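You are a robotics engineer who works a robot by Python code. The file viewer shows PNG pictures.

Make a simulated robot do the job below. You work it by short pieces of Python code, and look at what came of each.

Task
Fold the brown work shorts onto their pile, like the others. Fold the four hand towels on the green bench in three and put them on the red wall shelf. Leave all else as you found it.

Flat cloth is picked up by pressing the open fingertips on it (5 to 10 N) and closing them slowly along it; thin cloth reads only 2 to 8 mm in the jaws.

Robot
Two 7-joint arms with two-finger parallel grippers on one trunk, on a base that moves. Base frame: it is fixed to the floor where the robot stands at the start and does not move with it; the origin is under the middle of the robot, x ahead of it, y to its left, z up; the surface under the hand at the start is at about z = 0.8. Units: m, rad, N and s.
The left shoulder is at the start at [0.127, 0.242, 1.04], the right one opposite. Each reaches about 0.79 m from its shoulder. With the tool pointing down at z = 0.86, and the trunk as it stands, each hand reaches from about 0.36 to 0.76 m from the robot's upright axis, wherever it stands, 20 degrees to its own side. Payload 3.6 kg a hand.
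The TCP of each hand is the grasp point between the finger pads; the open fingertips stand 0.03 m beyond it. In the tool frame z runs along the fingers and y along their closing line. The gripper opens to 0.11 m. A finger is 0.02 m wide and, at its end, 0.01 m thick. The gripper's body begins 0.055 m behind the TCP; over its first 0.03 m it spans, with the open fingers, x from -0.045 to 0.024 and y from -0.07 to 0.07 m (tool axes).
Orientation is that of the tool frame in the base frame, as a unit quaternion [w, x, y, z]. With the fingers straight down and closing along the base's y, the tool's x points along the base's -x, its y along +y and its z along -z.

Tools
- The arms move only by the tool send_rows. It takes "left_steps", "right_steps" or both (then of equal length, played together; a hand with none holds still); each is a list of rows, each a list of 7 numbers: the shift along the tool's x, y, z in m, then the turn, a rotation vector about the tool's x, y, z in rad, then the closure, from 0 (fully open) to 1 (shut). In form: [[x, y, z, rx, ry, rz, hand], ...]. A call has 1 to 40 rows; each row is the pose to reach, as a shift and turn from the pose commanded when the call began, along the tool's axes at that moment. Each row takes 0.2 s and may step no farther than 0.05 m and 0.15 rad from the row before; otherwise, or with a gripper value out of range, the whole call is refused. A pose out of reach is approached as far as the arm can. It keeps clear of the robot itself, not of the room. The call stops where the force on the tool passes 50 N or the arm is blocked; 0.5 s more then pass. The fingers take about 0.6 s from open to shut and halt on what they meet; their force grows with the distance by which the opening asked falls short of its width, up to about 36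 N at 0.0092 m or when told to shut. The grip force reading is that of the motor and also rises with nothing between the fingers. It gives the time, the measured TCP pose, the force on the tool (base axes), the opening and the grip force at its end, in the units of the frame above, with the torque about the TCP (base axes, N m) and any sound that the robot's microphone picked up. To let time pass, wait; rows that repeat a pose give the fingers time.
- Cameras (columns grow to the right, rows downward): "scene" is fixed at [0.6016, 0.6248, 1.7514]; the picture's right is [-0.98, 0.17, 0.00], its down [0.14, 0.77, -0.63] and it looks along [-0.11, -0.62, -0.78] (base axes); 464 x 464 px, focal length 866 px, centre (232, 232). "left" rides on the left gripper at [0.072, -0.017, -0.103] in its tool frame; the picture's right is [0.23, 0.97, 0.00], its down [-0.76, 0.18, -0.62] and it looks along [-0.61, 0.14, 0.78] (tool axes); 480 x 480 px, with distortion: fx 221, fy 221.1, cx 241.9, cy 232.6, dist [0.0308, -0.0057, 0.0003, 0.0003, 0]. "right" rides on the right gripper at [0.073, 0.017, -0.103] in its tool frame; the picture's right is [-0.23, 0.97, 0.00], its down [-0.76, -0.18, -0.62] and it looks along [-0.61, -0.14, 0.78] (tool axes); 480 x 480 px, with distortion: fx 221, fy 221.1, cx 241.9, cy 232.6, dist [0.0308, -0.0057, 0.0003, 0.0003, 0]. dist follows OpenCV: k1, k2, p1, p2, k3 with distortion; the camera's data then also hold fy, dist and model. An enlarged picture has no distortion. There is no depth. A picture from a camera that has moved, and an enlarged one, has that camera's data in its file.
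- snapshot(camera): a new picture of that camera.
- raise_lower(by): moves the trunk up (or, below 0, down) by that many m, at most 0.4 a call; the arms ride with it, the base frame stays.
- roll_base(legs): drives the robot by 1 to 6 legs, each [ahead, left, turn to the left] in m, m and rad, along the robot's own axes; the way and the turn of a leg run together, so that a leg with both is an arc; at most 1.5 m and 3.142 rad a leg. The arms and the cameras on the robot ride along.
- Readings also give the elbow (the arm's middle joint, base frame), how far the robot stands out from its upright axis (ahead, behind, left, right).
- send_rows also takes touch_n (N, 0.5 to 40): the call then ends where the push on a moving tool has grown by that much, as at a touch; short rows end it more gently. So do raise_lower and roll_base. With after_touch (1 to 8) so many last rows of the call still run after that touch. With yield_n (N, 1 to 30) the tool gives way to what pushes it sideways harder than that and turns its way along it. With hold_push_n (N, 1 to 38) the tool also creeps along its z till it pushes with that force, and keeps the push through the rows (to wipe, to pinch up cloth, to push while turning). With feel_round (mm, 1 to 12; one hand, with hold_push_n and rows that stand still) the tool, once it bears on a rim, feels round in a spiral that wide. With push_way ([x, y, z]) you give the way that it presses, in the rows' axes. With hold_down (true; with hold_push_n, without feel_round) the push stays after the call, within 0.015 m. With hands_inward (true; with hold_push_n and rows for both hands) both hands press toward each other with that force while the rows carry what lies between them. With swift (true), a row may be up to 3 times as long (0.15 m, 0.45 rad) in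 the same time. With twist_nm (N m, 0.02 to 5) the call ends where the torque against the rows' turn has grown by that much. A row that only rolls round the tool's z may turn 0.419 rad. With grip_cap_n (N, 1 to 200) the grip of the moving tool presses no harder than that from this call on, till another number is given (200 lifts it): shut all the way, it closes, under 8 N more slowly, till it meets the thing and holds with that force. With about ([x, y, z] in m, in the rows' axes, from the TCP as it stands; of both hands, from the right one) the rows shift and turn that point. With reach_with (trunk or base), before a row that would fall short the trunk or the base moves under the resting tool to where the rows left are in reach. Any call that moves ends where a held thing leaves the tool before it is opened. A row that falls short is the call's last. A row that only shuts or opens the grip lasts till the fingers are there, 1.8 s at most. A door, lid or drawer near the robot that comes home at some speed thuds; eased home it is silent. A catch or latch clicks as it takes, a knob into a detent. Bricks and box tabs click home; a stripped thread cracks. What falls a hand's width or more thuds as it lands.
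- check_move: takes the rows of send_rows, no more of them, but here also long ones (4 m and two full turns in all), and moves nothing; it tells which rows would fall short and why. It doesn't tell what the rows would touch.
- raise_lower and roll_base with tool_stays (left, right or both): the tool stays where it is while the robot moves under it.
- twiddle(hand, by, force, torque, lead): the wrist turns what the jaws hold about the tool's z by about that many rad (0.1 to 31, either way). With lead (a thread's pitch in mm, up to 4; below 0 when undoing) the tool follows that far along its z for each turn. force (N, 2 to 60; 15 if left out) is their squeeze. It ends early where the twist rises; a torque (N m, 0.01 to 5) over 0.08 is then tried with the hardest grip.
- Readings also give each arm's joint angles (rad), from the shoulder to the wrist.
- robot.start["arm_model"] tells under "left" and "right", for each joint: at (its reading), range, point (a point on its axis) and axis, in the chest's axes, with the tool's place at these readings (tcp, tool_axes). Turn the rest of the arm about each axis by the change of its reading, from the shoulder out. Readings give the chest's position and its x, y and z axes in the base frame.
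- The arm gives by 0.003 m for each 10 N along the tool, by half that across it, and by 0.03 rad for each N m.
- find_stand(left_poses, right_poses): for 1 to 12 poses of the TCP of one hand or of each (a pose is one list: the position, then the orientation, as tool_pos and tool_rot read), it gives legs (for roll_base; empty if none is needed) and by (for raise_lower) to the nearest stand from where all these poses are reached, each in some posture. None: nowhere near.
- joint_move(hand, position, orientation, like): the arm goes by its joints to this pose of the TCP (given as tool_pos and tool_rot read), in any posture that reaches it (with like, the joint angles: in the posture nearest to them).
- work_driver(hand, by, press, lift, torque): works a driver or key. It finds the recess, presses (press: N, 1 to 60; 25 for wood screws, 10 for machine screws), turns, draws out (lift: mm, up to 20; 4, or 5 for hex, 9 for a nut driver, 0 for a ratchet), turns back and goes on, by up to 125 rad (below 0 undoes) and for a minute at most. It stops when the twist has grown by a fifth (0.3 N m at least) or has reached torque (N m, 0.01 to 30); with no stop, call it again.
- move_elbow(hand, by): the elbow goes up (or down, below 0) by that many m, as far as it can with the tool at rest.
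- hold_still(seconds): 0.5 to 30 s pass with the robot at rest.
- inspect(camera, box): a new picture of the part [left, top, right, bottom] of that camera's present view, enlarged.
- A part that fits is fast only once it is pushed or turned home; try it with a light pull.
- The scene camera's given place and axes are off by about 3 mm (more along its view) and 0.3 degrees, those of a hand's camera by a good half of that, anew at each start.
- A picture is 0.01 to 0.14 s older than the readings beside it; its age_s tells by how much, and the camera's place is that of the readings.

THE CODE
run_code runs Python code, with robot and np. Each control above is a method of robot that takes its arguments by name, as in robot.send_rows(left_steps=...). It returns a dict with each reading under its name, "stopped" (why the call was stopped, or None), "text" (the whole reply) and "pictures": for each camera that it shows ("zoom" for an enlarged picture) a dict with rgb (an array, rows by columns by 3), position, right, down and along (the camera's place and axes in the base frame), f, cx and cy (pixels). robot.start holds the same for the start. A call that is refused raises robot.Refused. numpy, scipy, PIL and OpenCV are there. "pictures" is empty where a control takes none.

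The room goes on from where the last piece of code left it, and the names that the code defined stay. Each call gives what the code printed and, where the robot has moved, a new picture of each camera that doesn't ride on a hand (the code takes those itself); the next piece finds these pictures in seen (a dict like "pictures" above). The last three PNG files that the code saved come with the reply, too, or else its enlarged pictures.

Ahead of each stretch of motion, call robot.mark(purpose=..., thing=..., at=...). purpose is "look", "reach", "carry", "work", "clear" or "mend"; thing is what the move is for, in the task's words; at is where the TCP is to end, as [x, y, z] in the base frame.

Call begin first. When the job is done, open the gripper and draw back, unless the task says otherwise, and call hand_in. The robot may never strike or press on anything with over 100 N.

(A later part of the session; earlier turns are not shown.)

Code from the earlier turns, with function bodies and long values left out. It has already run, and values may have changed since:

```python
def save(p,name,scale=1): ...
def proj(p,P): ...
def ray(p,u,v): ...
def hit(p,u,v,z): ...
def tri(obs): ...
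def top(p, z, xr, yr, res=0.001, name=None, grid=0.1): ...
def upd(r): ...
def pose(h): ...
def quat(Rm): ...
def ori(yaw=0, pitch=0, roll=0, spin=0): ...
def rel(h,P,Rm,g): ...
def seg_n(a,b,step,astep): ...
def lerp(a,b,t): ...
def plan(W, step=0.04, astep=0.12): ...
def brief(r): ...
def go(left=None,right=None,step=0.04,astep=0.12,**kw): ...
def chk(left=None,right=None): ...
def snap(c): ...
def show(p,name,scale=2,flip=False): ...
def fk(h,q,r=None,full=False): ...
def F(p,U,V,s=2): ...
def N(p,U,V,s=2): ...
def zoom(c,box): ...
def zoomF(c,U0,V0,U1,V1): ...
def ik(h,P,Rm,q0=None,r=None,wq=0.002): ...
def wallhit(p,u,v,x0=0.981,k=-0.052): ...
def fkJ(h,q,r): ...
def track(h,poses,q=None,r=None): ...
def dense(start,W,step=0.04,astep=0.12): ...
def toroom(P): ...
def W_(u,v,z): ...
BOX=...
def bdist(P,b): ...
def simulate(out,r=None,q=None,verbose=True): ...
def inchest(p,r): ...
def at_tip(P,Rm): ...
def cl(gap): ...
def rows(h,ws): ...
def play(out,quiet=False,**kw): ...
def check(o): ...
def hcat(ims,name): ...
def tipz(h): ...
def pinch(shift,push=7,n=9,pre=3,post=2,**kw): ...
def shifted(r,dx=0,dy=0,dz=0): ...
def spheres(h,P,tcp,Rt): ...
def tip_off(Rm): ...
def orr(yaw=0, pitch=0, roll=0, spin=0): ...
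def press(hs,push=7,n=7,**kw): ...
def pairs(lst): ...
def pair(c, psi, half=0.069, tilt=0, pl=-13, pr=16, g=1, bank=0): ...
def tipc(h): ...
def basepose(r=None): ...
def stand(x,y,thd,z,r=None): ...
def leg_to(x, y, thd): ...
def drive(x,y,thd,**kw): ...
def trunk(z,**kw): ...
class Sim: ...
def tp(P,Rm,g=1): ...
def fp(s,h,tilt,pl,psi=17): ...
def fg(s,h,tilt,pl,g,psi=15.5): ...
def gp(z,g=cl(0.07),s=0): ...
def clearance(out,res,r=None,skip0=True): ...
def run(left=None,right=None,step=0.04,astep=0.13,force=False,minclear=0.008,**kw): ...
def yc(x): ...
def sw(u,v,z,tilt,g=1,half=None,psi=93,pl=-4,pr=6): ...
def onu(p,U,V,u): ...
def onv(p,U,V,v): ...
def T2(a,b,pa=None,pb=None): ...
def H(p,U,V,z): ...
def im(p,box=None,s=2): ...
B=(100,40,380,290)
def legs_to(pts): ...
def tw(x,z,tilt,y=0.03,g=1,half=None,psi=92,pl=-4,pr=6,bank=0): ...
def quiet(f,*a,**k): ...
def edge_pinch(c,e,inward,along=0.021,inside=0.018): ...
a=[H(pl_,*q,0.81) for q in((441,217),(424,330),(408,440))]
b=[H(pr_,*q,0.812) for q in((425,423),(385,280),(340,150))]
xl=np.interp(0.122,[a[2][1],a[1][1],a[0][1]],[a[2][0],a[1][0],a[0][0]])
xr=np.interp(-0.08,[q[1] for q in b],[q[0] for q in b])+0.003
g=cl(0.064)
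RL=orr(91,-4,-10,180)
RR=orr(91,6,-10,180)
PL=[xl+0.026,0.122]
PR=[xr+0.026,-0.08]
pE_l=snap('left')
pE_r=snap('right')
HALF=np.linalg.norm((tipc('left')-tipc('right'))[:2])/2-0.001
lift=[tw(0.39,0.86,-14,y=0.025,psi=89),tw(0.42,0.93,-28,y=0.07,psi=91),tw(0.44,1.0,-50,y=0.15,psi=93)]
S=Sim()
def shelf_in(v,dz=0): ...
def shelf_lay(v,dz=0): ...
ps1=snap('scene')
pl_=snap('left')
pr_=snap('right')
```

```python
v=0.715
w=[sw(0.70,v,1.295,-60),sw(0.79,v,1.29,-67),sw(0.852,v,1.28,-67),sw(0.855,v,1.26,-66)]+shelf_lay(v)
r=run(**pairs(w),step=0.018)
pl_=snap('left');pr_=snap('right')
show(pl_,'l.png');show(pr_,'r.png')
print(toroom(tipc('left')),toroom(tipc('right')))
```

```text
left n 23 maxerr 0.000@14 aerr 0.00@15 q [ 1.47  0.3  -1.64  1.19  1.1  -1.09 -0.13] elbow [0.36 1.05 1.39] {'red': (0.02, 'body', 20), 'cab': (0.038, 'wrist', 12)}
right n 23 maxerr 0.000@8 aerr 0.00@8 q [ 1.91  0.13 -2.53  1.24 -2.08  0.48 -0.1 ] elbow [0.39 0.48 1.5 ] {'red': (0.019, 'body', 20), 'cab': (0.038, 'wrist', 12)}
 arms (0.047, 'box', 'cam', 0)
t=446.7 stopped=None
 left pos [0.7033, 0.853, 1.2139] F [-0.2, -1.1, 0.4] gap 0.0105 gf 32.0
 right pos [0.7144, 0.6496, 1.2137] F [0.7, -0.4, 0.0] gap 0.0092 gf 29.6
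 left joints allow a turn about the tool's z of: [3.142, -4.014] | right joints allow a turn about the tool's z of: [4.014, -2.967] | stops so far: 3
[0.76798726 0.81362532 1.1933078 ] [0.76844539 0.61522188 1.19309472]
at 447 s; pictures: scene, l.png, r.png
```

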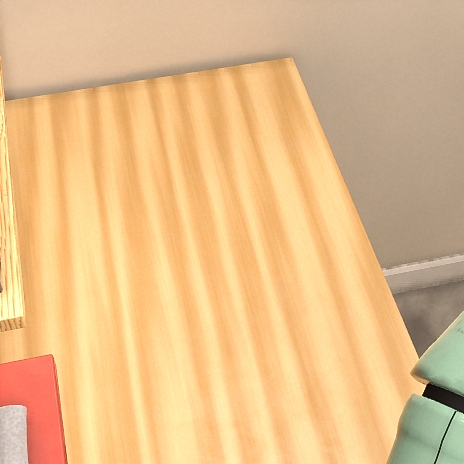

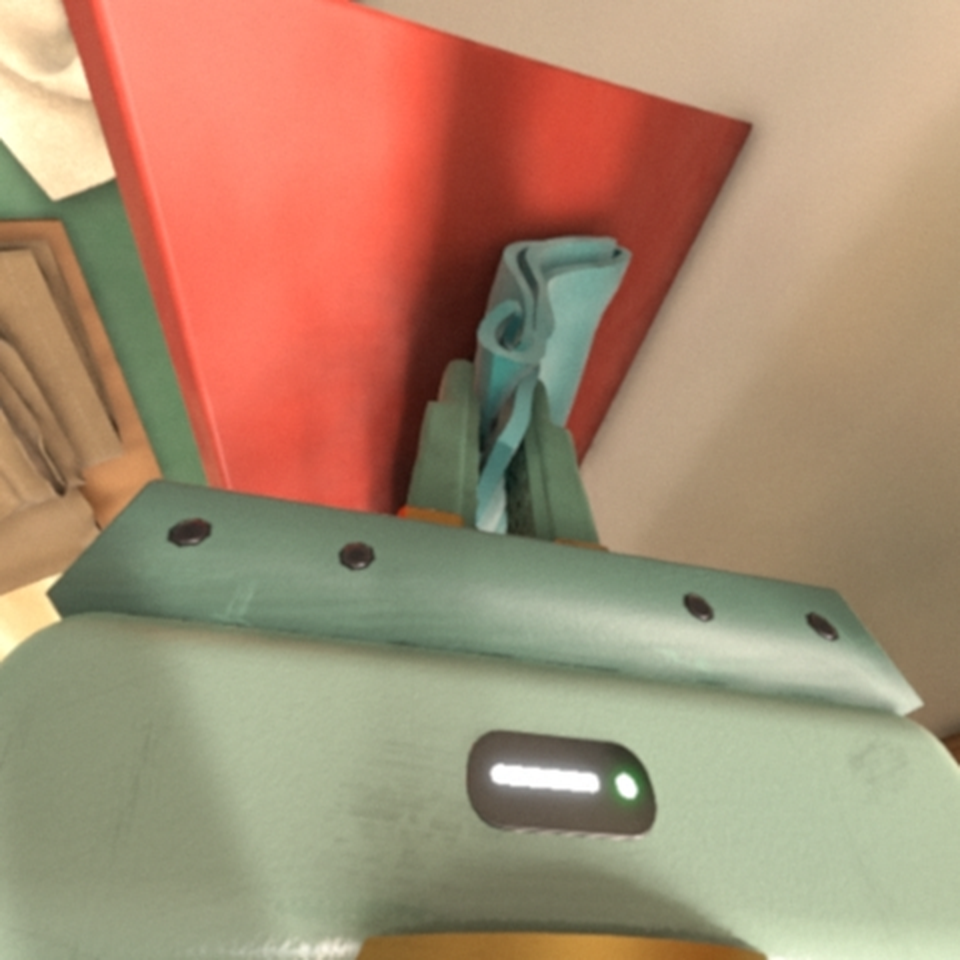

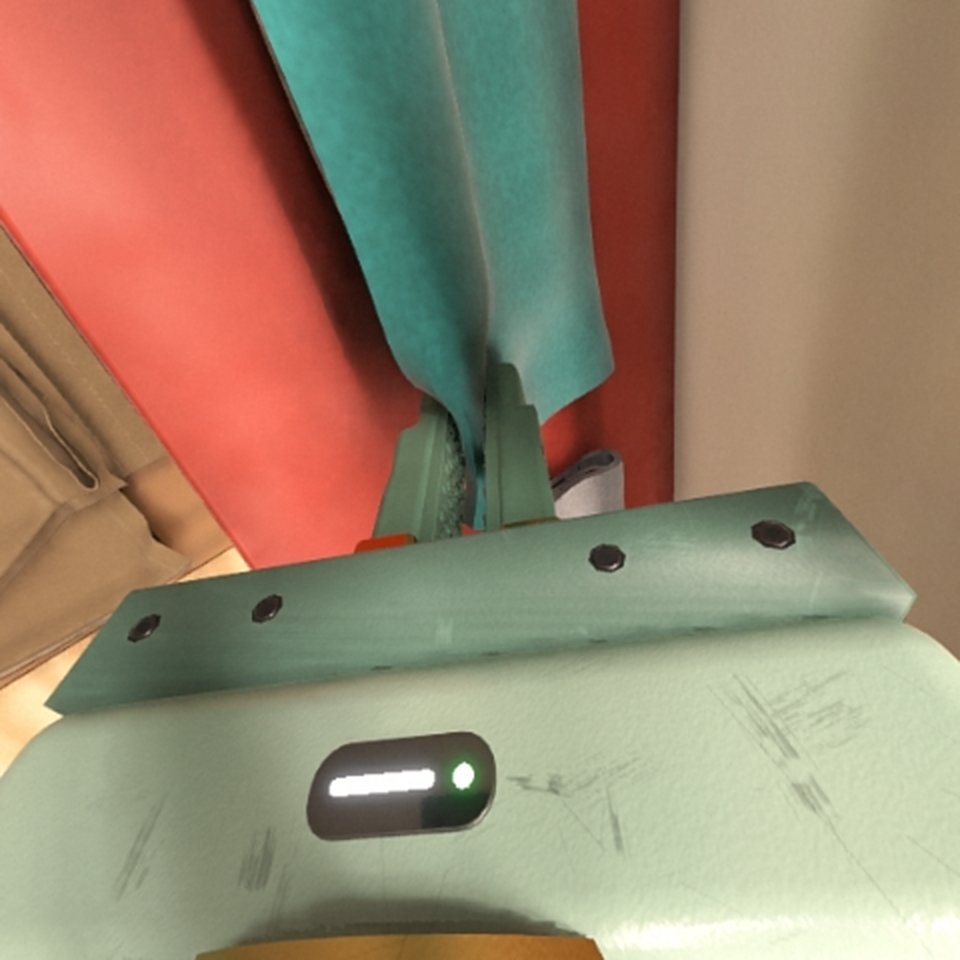

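```python
r=run(**pairs([sw(0.757,v,1.193,-44)]),step=0.012,quiet=True)
robot.mark(purpose='clear',thing='teal hand towel on the red wall shelf',at=list(W_(0.62,v,1.29)))
rel_=[sw(0.756,v,1.194,-44,g=0.8),sw(0.746,v,1.195,-44,g=0.68),sw(0.72,v,1.197,-44,g=0.62),sw(0.685,v,1.21,-44,g=0.6)]
r=run(**pairs(rel_),step=0.012,quiet=True)
r=run(**pairs([sw(0.63,v,1.27,-44,g=cl(0.047))]),step=0.03)
pl_=snap('left');pr_=snap('right')
show(pl_,'l.png');show(pr_,'r.png')
a=top(pl_,1.175,(0.6,1.0),(0.5,1.0),0.0008,None,0.05); b=top(pr_,1.175,(0.6,1.0),(0.4,0.9),0.0008,None,0.05)
hcat([a,b],'m.png')
```

```text
left n 1 maxerr 0.000@0 aerr 0.00@0 q [ 1.47  0.32 -1.63  1.23  1.14 -1.14 -0.12] elbow [0.35 1.06 1.39] {'red': (0.036, 'body', 0)}
right n 1 maxerr 0.000@0 aerr 0.00@0 q [ 1.79  0.29 -2.21  1.28 -2.22  0.73 -0.38] elbow [0.39 0.44 1.47] {'red': (0.033, 'body', 0)}
 arms (0.048, 'box', 'cam', 0)
left n 9 maxerr 0.000@1 aerr 0.00@1 q [ 1.5   0.47 -1.64  1.64  1.14 -1.36  0.16] elbow [0.34 1.1  1.4 ] {'red': (0.037, 'body', 0)}
right n 9 maxerr 0.000@1 aerr 0.00@1 q [ 1.92  0.4  -2.23  1.68 -2.47  0.9  -0.13] elbow [0.37 0.4  1.51] {'red': (0.035, 'body', 0)}
 arms (0.048, 'box', 'cam', 0)
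left n 3 maxerr 0.000@0 aerr 0.00@1 q [ 1.63  0.55 -1.62  1.9   1.31 -1.57  0.33] elbow [0.33 1.12 1.44] {}
right n 3 maxerr 0.000@0 aerr 0.00@0 q [ 2.1   0.48 -2.21  1.94 -2.43  1.05 -0.13] elbow [0.35 0.38 1.55] {}
 arms (0.047, 'box', 'cam', 0)
t=450.7 stopped=None
 left pos [0.5662, 0.8465, 1.2907] F [0.0, -1.2, 0.4] gap 0.0456 gf 0.1
 right pos [0.5786, 0.6435, 1.2916] F [0.5, -0.3, 0.4] gap 0.0462 gf 0.0
 left joints allow a turn about the tool's z of: [3.665, -2.793] | right joints allow a turn about the tool's z of: [3.84, -3.142] | stops so far: 3
at 451 s; pictures: scene, l.png, r.png, m.png
```

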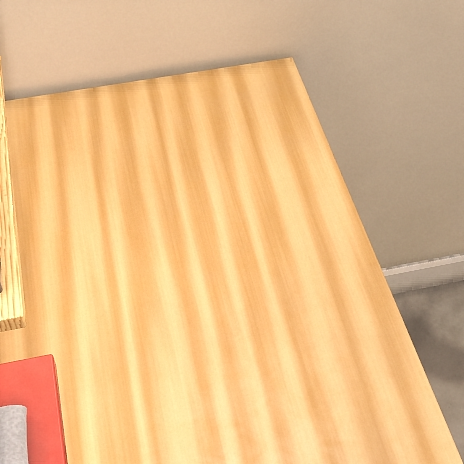

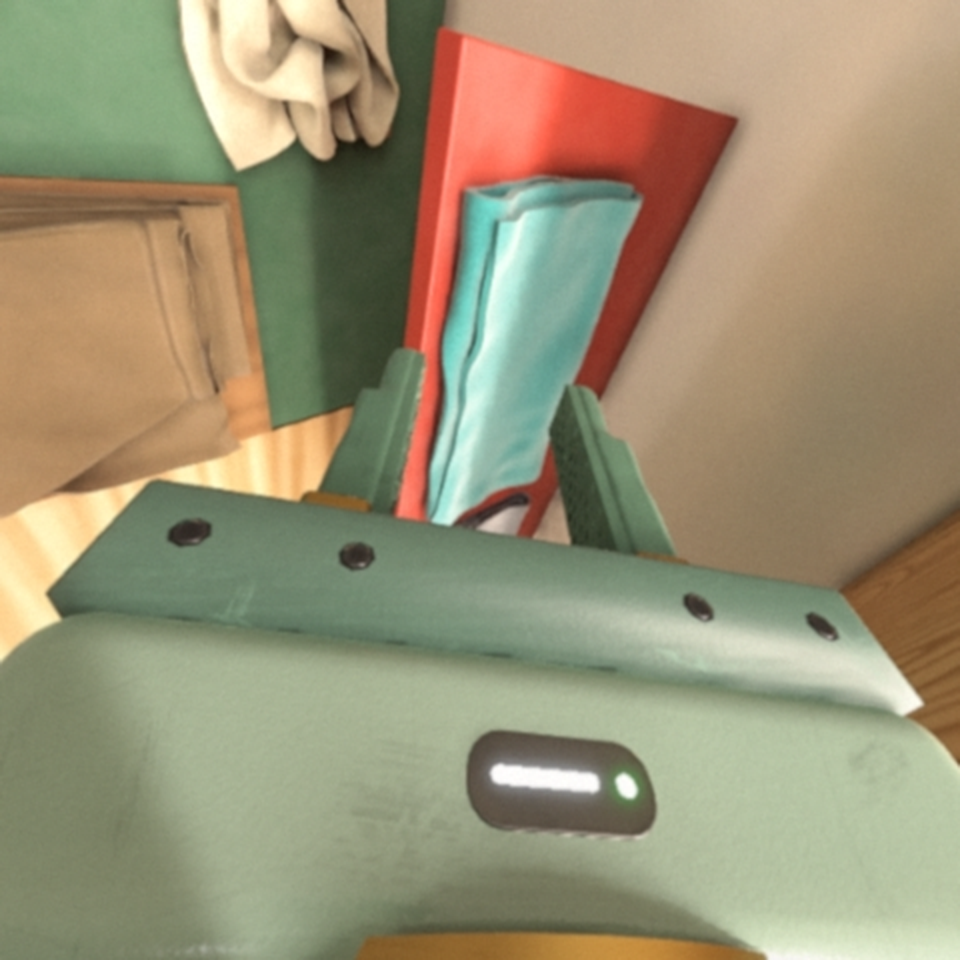

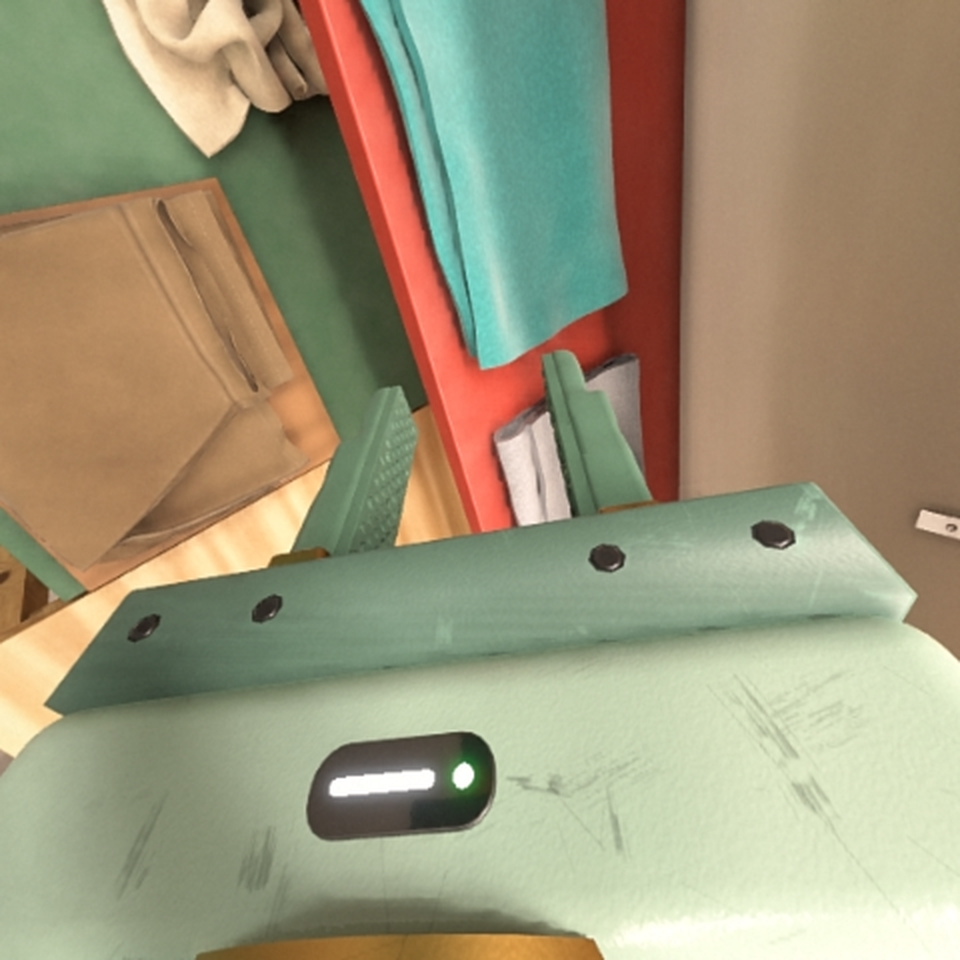

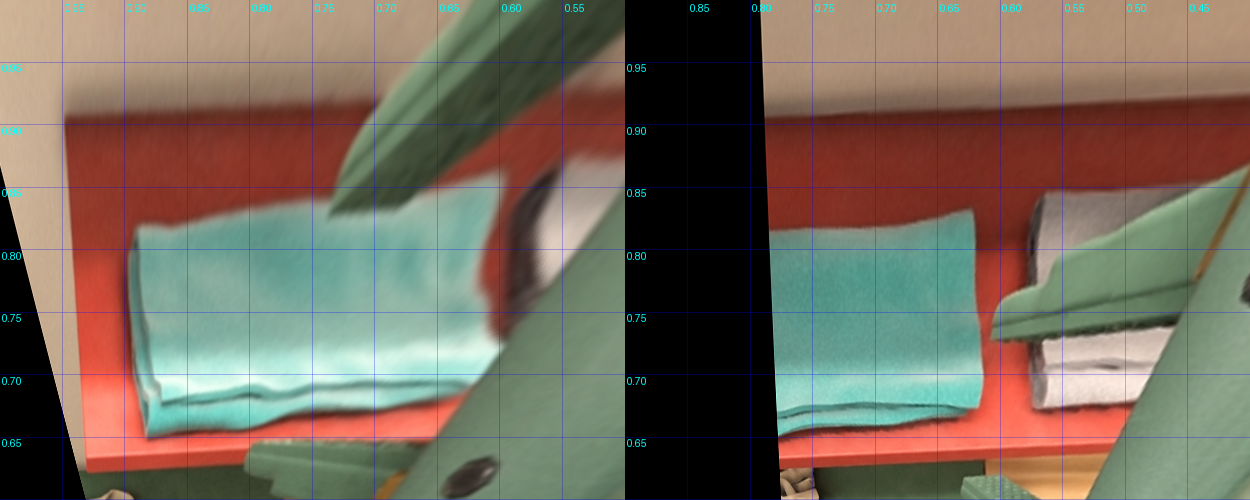

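```python
z1=zoom('right',[0,80,190,310]); show(z1,'z1.png',2)
top(z1,0.875,(0.3,0.78),(0.35,0.85),0.0006,'m.png',0.05)
```

```text
at 451 s; pictures: z1.png, m.png
```

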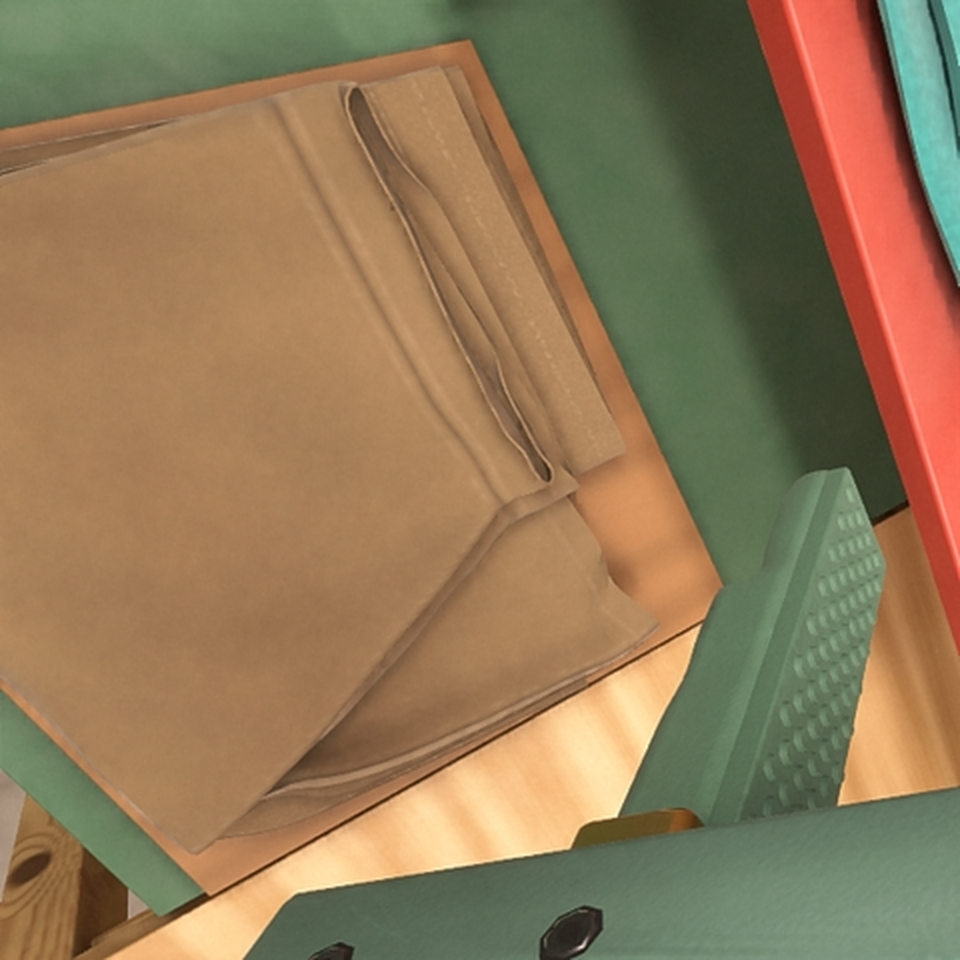

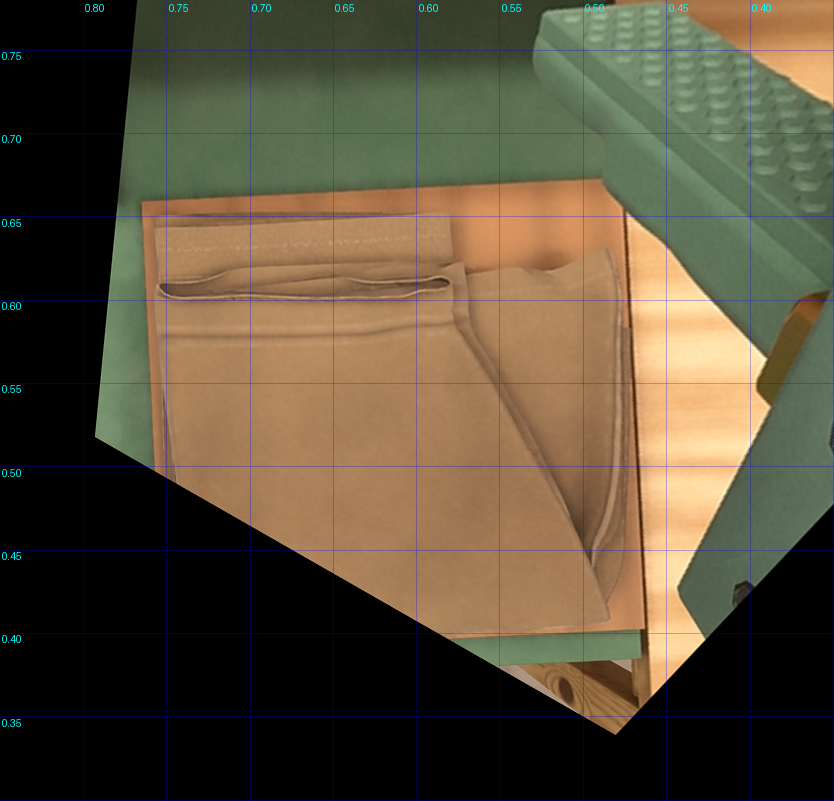

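```python
z2=zoom('left',[30,80,150,240]); show(z2,'z2.png',2)
z3=zoom('right',[55,85,155,215]); show(z3,'z3.png',2)
```

```text
at 451 s; pictures: z2.png, z3.png
```

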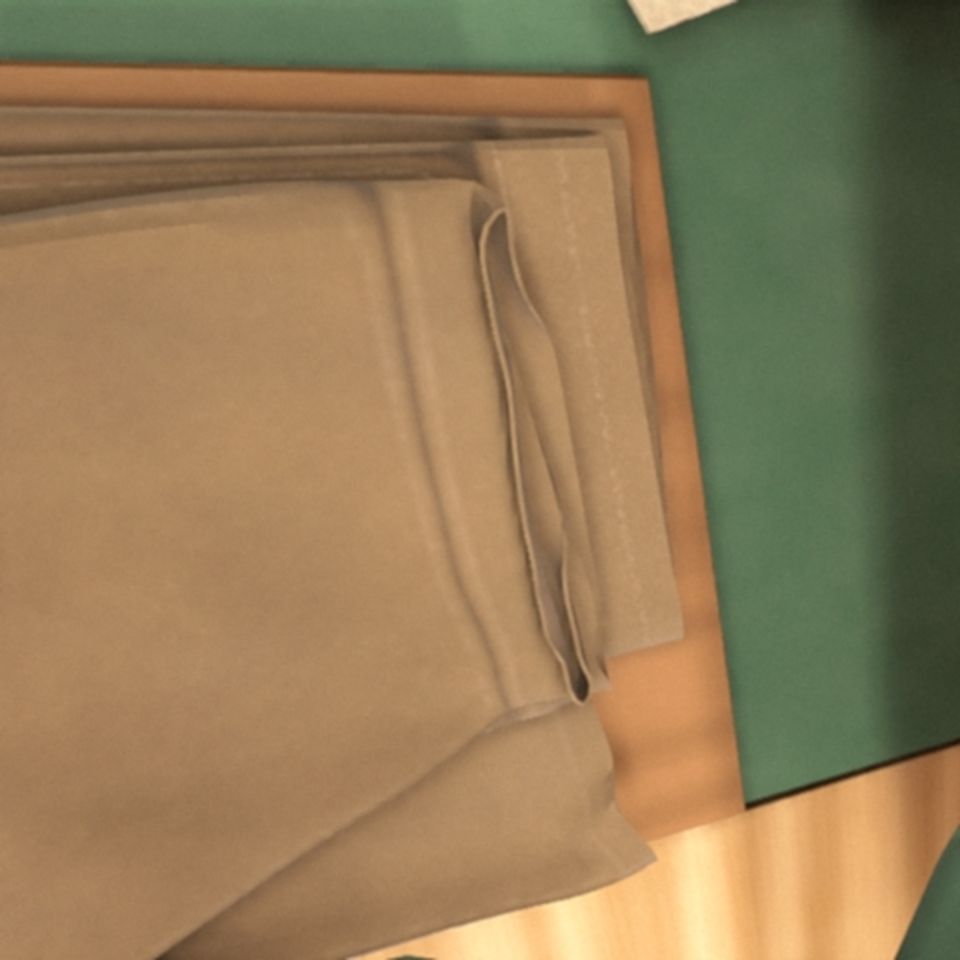

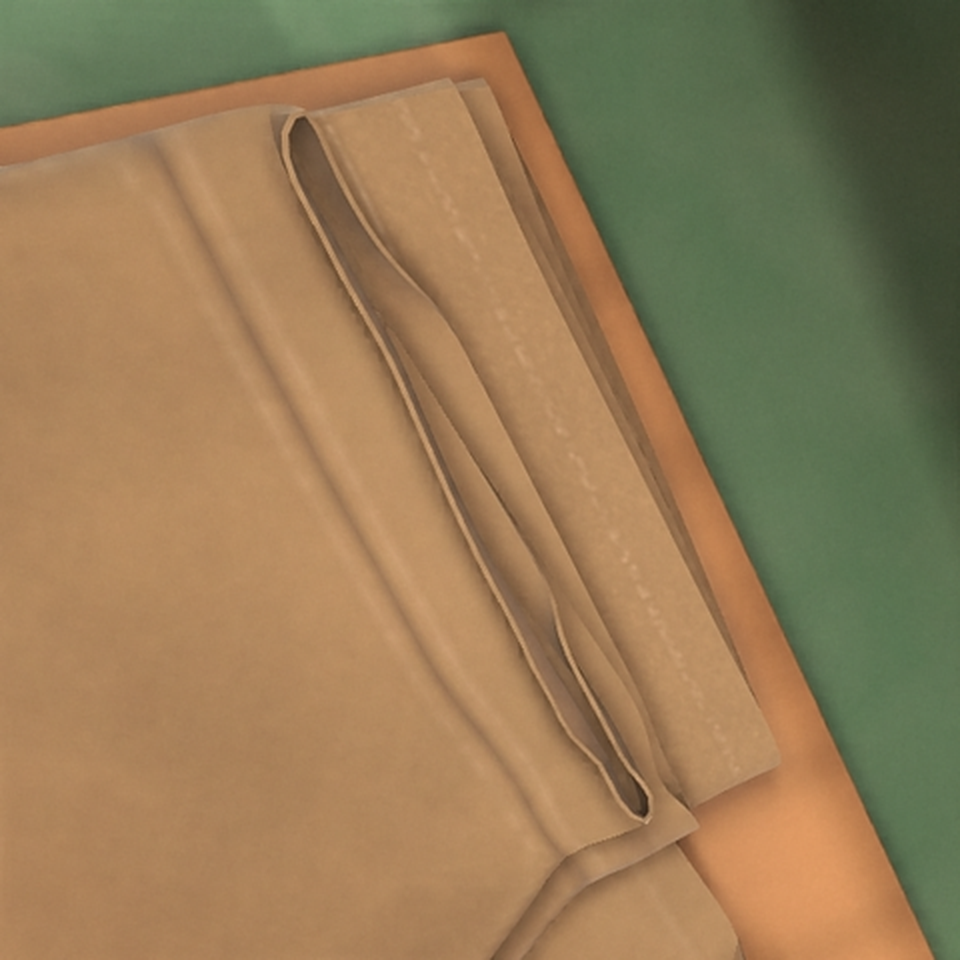

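```python
for n,a,b in(('lipR',(580,702),(645,820)),('cornerR',(608,688),(697,826)),('creaseR',(505,715),(570,857)),('lipL',(500,210),(300,112)),('creaseL',(375,183),(152,135)),('below R',(683,637),(779,763)),('below L',(607,136),(449,80)),('slab',(648,80),(504,33))):
    X,e=tri([N(z2,*a),N(z3,*b)]); print(n,np.round(X,3),e)
```

```text
lipR [0.617 0.582 0.879] [0.0073 0.0073]
cornerR [0.634 0.569 0.855] [0.0076 0.0076]
creaseR [0.595 0.578 0.872] [0.006 0.006]
lipL [0.615 0.756 0.879] [0.0063 0.0063]
creaseL [0.587 0.758 0.866] [0.007 0.007]
below R [0.671 0.573 0.836] [0.0087 0.0087]
below L [0.661 0.764 0.834] [0.0075 0.0075]
slab [0.685 0.775 0.81 ] [0.0068 0.0068]
at 451 s; pictures: none, as the robot has not moved
```

```python
BOX['pile']=([0.41,0.41,0.79],[0.66,0.728,0.885])
g=cl(0.047)
S=Sim()
pre=[pair([0.545,0.73,1.27],95,0.09,-25,pl=-12,pr=2,g=g)]
S.go(**pairs(pre)); S.stand(0.05,0.885,3); S.stand(z=1.13)
for pl,pr in((-22,0),(-18,4)):
    import copy
    S2=copy.deepcopy(S)
    Lh=tp([0.655,0.975,0.87],orr(85,pl,-22,180),g); Rh=tp([0.668,0.815,0.87],orr(112,pr,-22,180),g)
    S2.go(left=[Lh],right=[Rh])
    S2.go(left=[tp([0.679,0.962,0.835],orr(85,pl,-13,180),g),tp([0.679,0.962,0.806],orr(85,pl,-8,180),g),tp([0.692,0.962,0.806],orr(85,pl,-8,180),g)],right=[tp([0.692,0.811,0.835],orr(114,pr,-13,180),g),tp([0.692,0.811,0.806],orr(114,pr,-8,180),g),tp([0.704,0.816,0.806],orr(114,pr,-8,180),g)],step=0.015)
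```

```text
left n 3 maxerr 0.000@0 aerr 0.00@2 q [ 1.69  0.55 -1.57  1.87  1.74 -1.54  0.23] elbow [0.33 1.12 1.46] {}
right n 3 maxerr 0.000@2 aerr 0.00@2 q [ 2.2   0.45 -2.2   1.86 -1.86  1.11 -0.54] elbow [0.34 0.39 1.58] {}
 arms (0.038, 'box', 'cam', 2)
stand [0.05 0.88 3.   1.43] err 0.000 {'left': [0.53, 0.98, 1.3], 'right': [0.55, 0.8, 1.3]}
left n 1 maxerr 0.000@0 aerr 0.00@0 q [ 1.69  0.55 -1.58  1.87  1.74 -1.54  0.23] elbow [0.33 1.28 1.46] {}
right n 1 maxerr 0.000@0 aerr 0.00@0 q [ 2.19  0.45 -2.2   1.86 -1.86  1.11 -0.54] elbow [0.34 0.54 1.58] {}
 arms (0.038, 'box', 'cam', 0)
stand [0.05 0.88 3.   1.13] err 0.000 {'left': [0.53, 0.98, 1.0], 'right': [0.55, 0.8, 1.0]}
left n 1 maxerr 0.000@0 aerr 0.00@0 q [ 1.9   0.61 -1.55  2.14  1.76 -1.65  0.49] elbow [0.4  1.3  1.16] {}
right n 1 maxerr 0.000@0 aerr 0.00@0 q [ 2.45  0.52 -2.16  2.15 -1.98  1.2  -0.34] elbow [0.4  0.53 1.29] {}
 arms (0.038, 'box', 'cam', 0)
left n 4 maxerr 0.000@3 aerr 0.00@3 q [ 1.52  0.55 -1.41  1.58  1.67 -1.25 -0.42] elbow [0.4  1.28 1.06] {}
right n 4 maxerr 0.000@3 aerr 0.00@3 q [ 2.11  0.39 -2.21  1.61 -1.85  0.94 -0.89] elbow [0.45 0.57 1.2 ] {'red': (0.036, 'wrist', 3), 'pile': (0.042, 'body', 3)}
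 arms (0.042, 'box', 'cam', 0)
left n 7 maxerr 0.000@6 aerr 0.00@6 q [ 1.49  0.26 -1.4   0.98  1.95 -1.39 -0.7 ] elbow [0.43 1.2  1.04] {}
right n 7 maxerr 0.000@6 aerr 0.00@6 q [ 1.87  0.17 -2.18  1.04 -1.54  1.17 -1.49] elbow [0.47 0.63 1.14] {'red': (0.026, 'fore', 3), 'pile': (0.006, 'body', 5)}
 arms (0.029, 'box', 'cam', 6)
left n 4 maxerr 0.000@3 aerr 0.00@3 q [ 1.55  0.52 -1.44  1.59  1.63 -1.3  -0.33] elbow [0.4  1.28 1.07] {}
right n 4 maxerr 0.000@3 aerr 0.00@3 q [ 2.08  0.43 -2.18  1.61 -1.78  0.9  -0.97] elbow [0.45 0.55 1.2 ] {'red': (0.033, 'wrist', 3), 'pile': (0.04, 'body', 3)}
 arms (0.042, 'box', 'cam', 0)
left n 7 maxerr 0.000@6 aerr 0.00@6 q [ 1.51  0.24 -1.43  0.98  1.91 -1.42 -0.63] elbow [0.43 1.19 1.05] {}
right n 7 maxerr 0.000@6 aerr 0.00@6 q [ 1.85  0.2  -2.15  1.02 -1.48  1.16 -1.56] elbow [0.47 0.63 1.13] {'red': (0.025, 'fore', 3), 'pile': (0.005, 'body', 5)}
 arms (0.03, 'box', 'cam', 6)
at 451 s; pictures: none, as the robot has not moved
```

```python
robot.mark(purpose='reach',thing='cream hand towel, corners of its near short edge',at=[0.682,0.887,0.836])
run(**pairs(pre),quiet=True); drive(0.05,0.885,3); trunk(1.13)
pA_l=snap('left');pA_r=snap('right')
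Lh=tp([0.655,0.975,0.868],orr(85,-22,-22,180),g); Rh=tp([0.668,0.815,0.868],orr(112,-3,-22,180),g)
run(left=[Lh],right=[Rh],step=0.03)
pB_l=snap('left');pB_r=snap('right')
show(pB_l,'l.png');show(pB_r,'r.png')
a=top(pB_l,0.806,(0.6,0.84),(0.80,1.08),0.0004,None,0.02); b=top(pB_r,0.806,(0.6,0.84),(0.72,1.0),0.0004,None,0.02)
hcat([a,b],'m.png'); print(tipc('left'),tipc('right'))
```

```text
left n 3 maxerr 0.000@0 aerr 0.00@2 q [ 1.69  0.55 -1.57  1.87  1.74 -1.54  0.23] elbow [0.33 1.12 1.46] {}
right n 3 maxerr 0.000@2 aerr 0.00@2 q [ 2.2   0.45 -2.2   1.86 -1.86  1.11 -0.54] elbow [0.34 0.39 1.58] {}
 arms (0.038, 'box', 'cam', 2)
base [0.05  0.884] 3.0 z 1.4272 stopped None []
chest [0.122, 0.889, 1.1301] stopped None []
left n 6 maxerr 0.000@5 aerr 0.00@5 q [ 1.52  0.54 -1.42  1.56  1.67 -1.23 -0.44] elbow [0.39 1.28 1.06] {}
right n 6 maxerr 0.000@5 aerr 0.00@5 q [ 1.95  0.43 -2.    1.6  -2.09  1.18 -0.95] elbow [0.45 0.56 1.17] {'red': (0.04, 'wrist', 5), 'pile': (0.042, 'body', 5)}
 arms (0.039, 'box', 'cam', 0)
t=459.9 stopped=None
 left pos [0.6447, 0.9864, 0.8926] F [-0.8, -0.4, 0.4] gap 0.0456 gf 0.1
 right pos [0.6566, 0.8119, 0.895] F [0.5, -0.7, 0.7] gap 0.0462 gf 0.2
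 left joints allow a turn about the tool's z of: [2.443, -3.491] | right joints allow a turn about the tool's z of: [4.363, -2.094] | stops so far: 3
[0.65393626 0.97434197 0.86672925] [0.66770097 0.81458622 0.86725919]
at 460 s; pictures: scene, l.png, r.png, m.png
```

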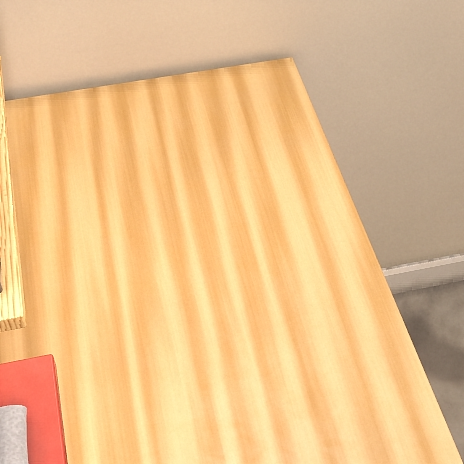

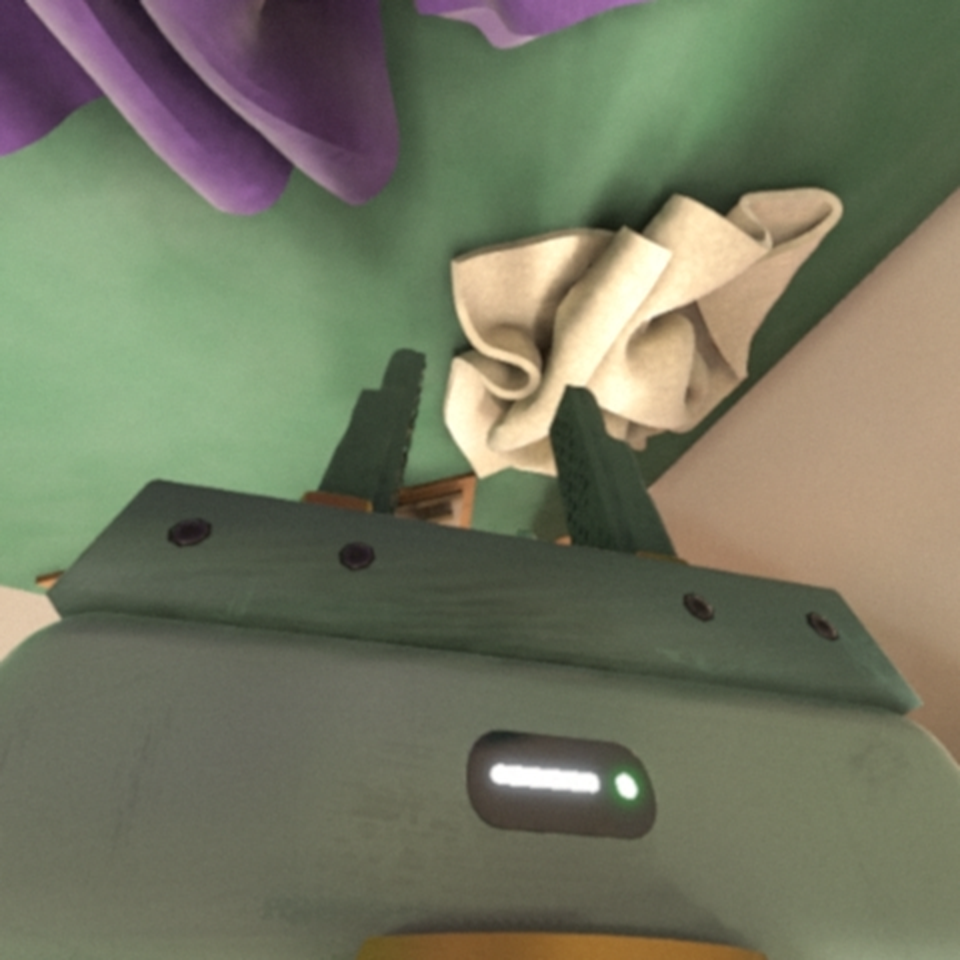

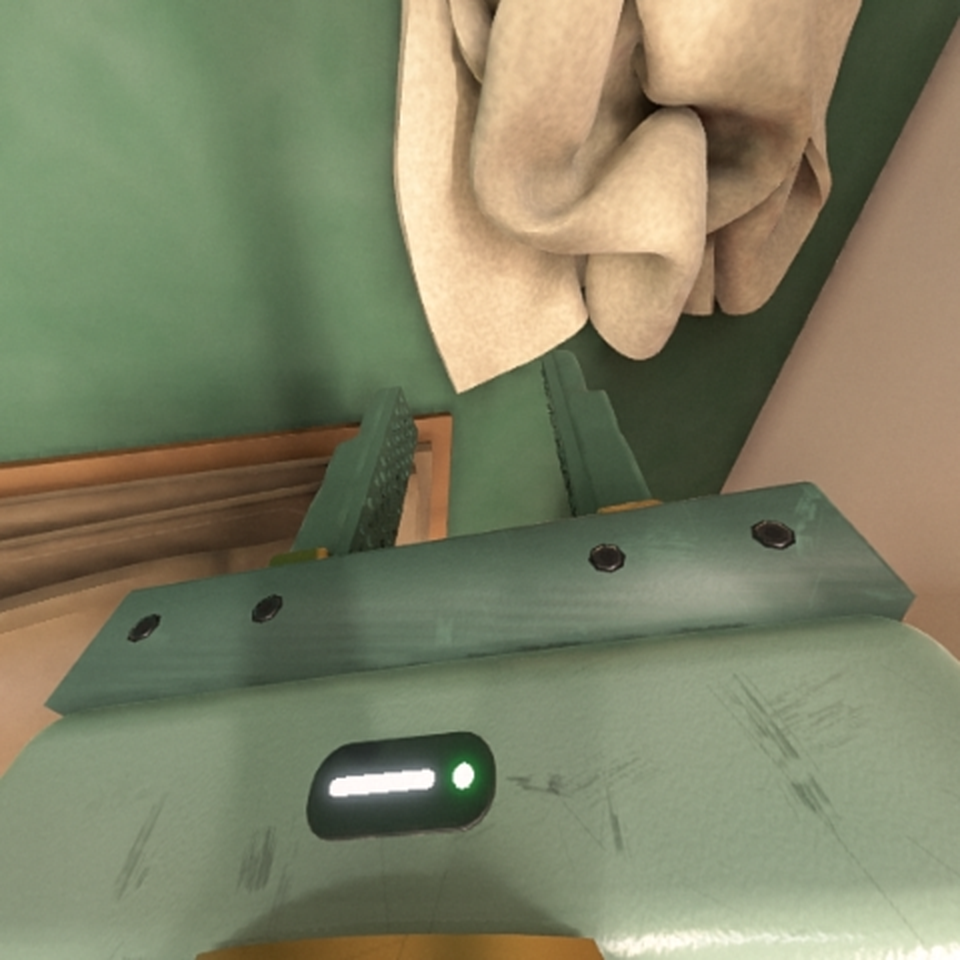

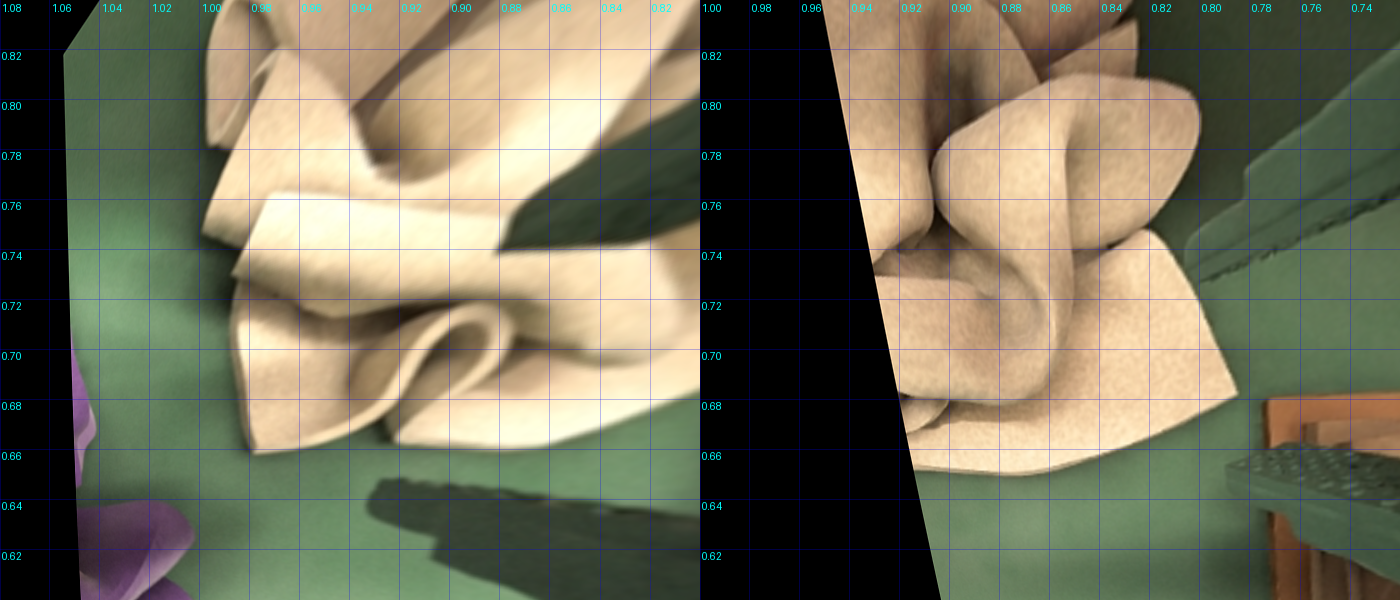

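```python
uv=proj(pA_l,[0.659,0.978,0.806]); print(2*uv+1)
hcat([im(pA_l,(int(uv[0])-40,int(uv[1])-40,int(uv[0])+80,int(uv[1])+80),6), im(pB_l,(200,90,340,230),5)],'a.png'); print(int(uv[0])-40,int(uv[1])-40)
cL=np.array(H(pB_l,452,262,0.806)); eL=np.array(H(pB_l,457,312,0.808)); cR=np.array(H(pB_r,458,393,0.805)); eR=np.array(H(pB_r,420,295,0.805))
PL,nL,dL=edge_pinch(cL,eL,np.array([1,0,0.]),along=0.016,inside=0.0165); PR,nR,dR=edge_pinch(cR,eR,np.array([1,0,0.]),inside=0.020)
yl=np.degrees(np.arctan2(-dL[1],-dL[0])); yr=np.degrees(np.arctan2(dR[1],dR[0])); print(cL,eL,PL,yl,cR,eR,PR,yr)
gl=cl(0.043); gr=cl(0.047)
RL=orr(yl,-22,-9,180); RR=orr(yr,-4,-8,180)
Lw=[tp([PL[0]-0.006,PL[1]+0.004,0.835],orr(yl,-22,-14,180),gl),tp([*PL[:2],0.815],RL,gl)]; Rw=[tp([PR[0]-0.003,PR[1],0.835],orr(yr,-4,-13,180),gr),tp([*PR[:2],0.813],RR,gr)]
S=Sim(); S.go(left=Lw+[tp([PL[0]+0.012,PL[1],0.807],RL,1)],right=Rw+[tp([PR[0]+0.012,PR[1]+0.005,0.805],RR,1)],step=0.015)
```

```text
[546.29266568 207.97206198]
232 63
[0.659 0.978 0.806] [0.662 0.954 0.808] [0.67735714 0.96417013 0.806     ] 97.1250163489018 [0.683 0.785 0.805] [0.662 0.831 0.805] [0.69247262 0.8124093  0.805     ] 114.53772847657785
left n 7 maxerr 0.000@6 aerr 0.00@6 q [ 1.48  0.31 -1.44  1.12  1.81 -1.29 -0.42] elbow [0.42 1.22 1.04] {}
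right n 7 maxerr 0.000@5 aerr 0.00@5 q [ 1.79  0.17 -2.01  1.   -1.81  1.31 -1.48] elbow [0.47 0.64 1.12] {'red': (0.034, 'fore', 2), 'pile': (0.013, 'body', 4)}
 arms (0.016, 'box', 'cam', 6)
at 460 s; pictures: a.png
```

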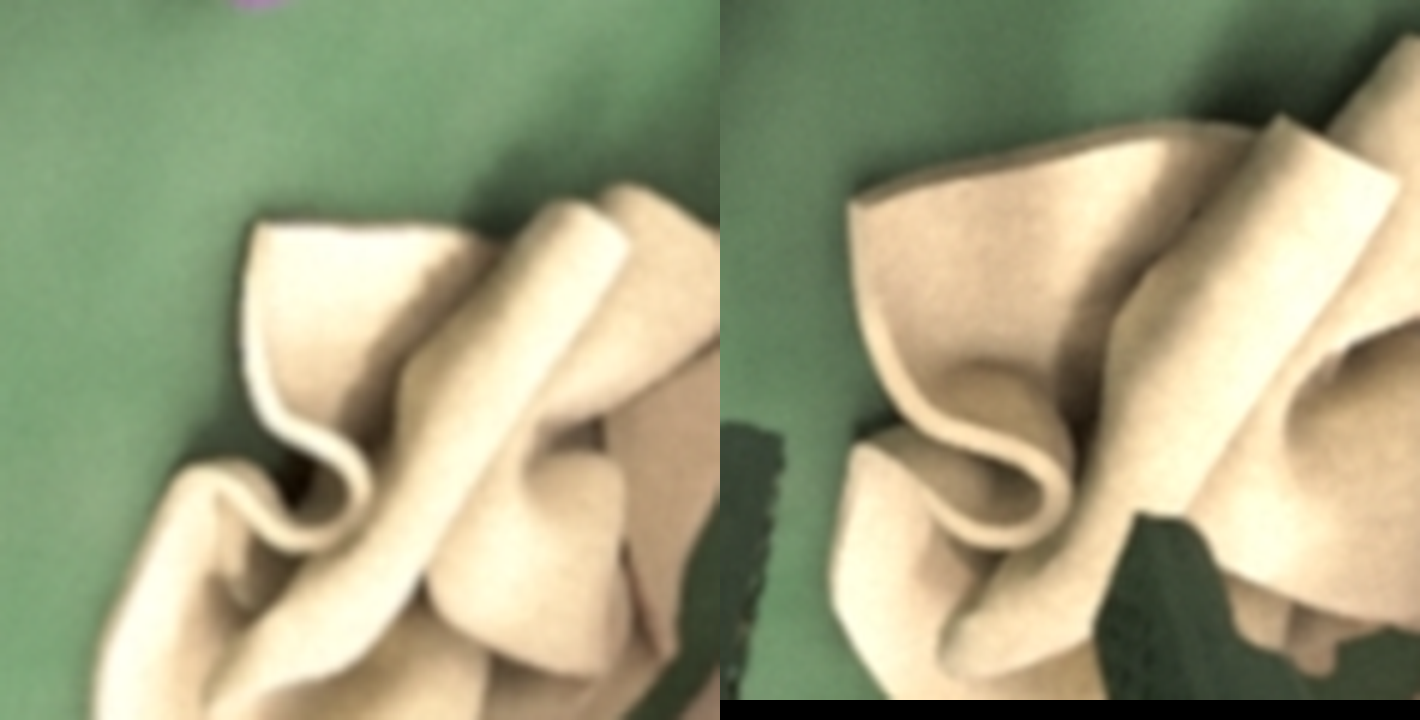

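```python
print(tri([N(pA_l,550,199.4),N(pB_l,452,262)]))
PL=PL+[0,0.002,0]; RL=orr(94,-23,-9,180)
Lw=[tp([PL[0]-0.006,PL[1]+0.004,0.835],orr(94,-23,-14,180),gl),tp([*PL[:2],0.815],RL,gl)]
run(left=Lw,right=Rw,step=0.02,quiet=True)
r=press(['left','right'],7,5); print(tipc('left'),tipc('right'))
pE_l=snap('left');pE_r=snap('right')
r=pinch({'left':[0.012,0.001,0],'right':0.013*nR},push=7,pre=1,n=8); print(tipc('left'),tipc('right'))
pl_=snap('left');pr_=snap('right')
hcat([im(pE_l,B,2.5),im(pE_r,B,2.5)],'a.png'); hcat([im(pl_,B,2.5),im(pr_,B,2.5)],'b.png')
```

```text
(array([0.6558743 , 0.9846105 , 0.81256875]), array([0.0011, 0.0011]))
left n 5 maxerr 0.000@4 aerr 0.00@4 q [ 1.49  0.36 -1.44  1.19  1.85 -1.3  -0.45] elbow [0.41 1.23 1.04] {}
right n 5 maxerr 0.000@2 aerr 0.00@2 q [ 1.82  0.22 -2.02  1.12 -1.83  1.31 -1.42] elbow [0.47 0.62 1.13] {'red': (0.034, 'fore', 2), 'pile': (0.013, 'body', 4)}
 arms (0.027, 'box', 'cam', 4)
t=462.5 stopped=None
 left pos [0.6731, 0.9764, 0.8387] F [-0.9, 2.4, 5.7] gap 0.0425 gf 0.1
 right pos [0.6893, 0.813, 0.8363] F [0.1, -1.3, 7.8] gap 0.0459 gf 0.1
 left_mean force: [-0.79, 1.09, 2.85] | right_mean force: [0.46, -0.88, 2.43] | left joints allow a turn about the tool's z of: [2.443, -4.014] | right joints allow a turn about the tool's z of: [4.712, -1.571] | stops so far: 3
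[0.67836308 0.9649737  0.8114651 ] [0.69393411 0.8127836  0.80666087]
t=465.1 stopped=None
 left pos [0.6851, 0.9744, 0.8363] F [-3.4, 0.7, 6.5] gap 0.0037 gf 36.3
 right pos [0.7006, 0.8176, 0.8338] F [-3.6, -3.3, 6.7] gap 0.0034 gf 31.5
 left_mean force: [-3.14, 0.46, 5.93] | right_mean force: [-3.59, -3.25, 6.58] | left joints allow a turn about the tool's z of: [2.443, -4.014] | right joints allow a turn about the tool's z of: [4.712, -1.396] | stops so far: 3
[0.6901643  0.96301264 0.80901116] [0.70506592 0.81735685 0.80413527]
at 465 s; pictures: scene, a.png, b.png
```

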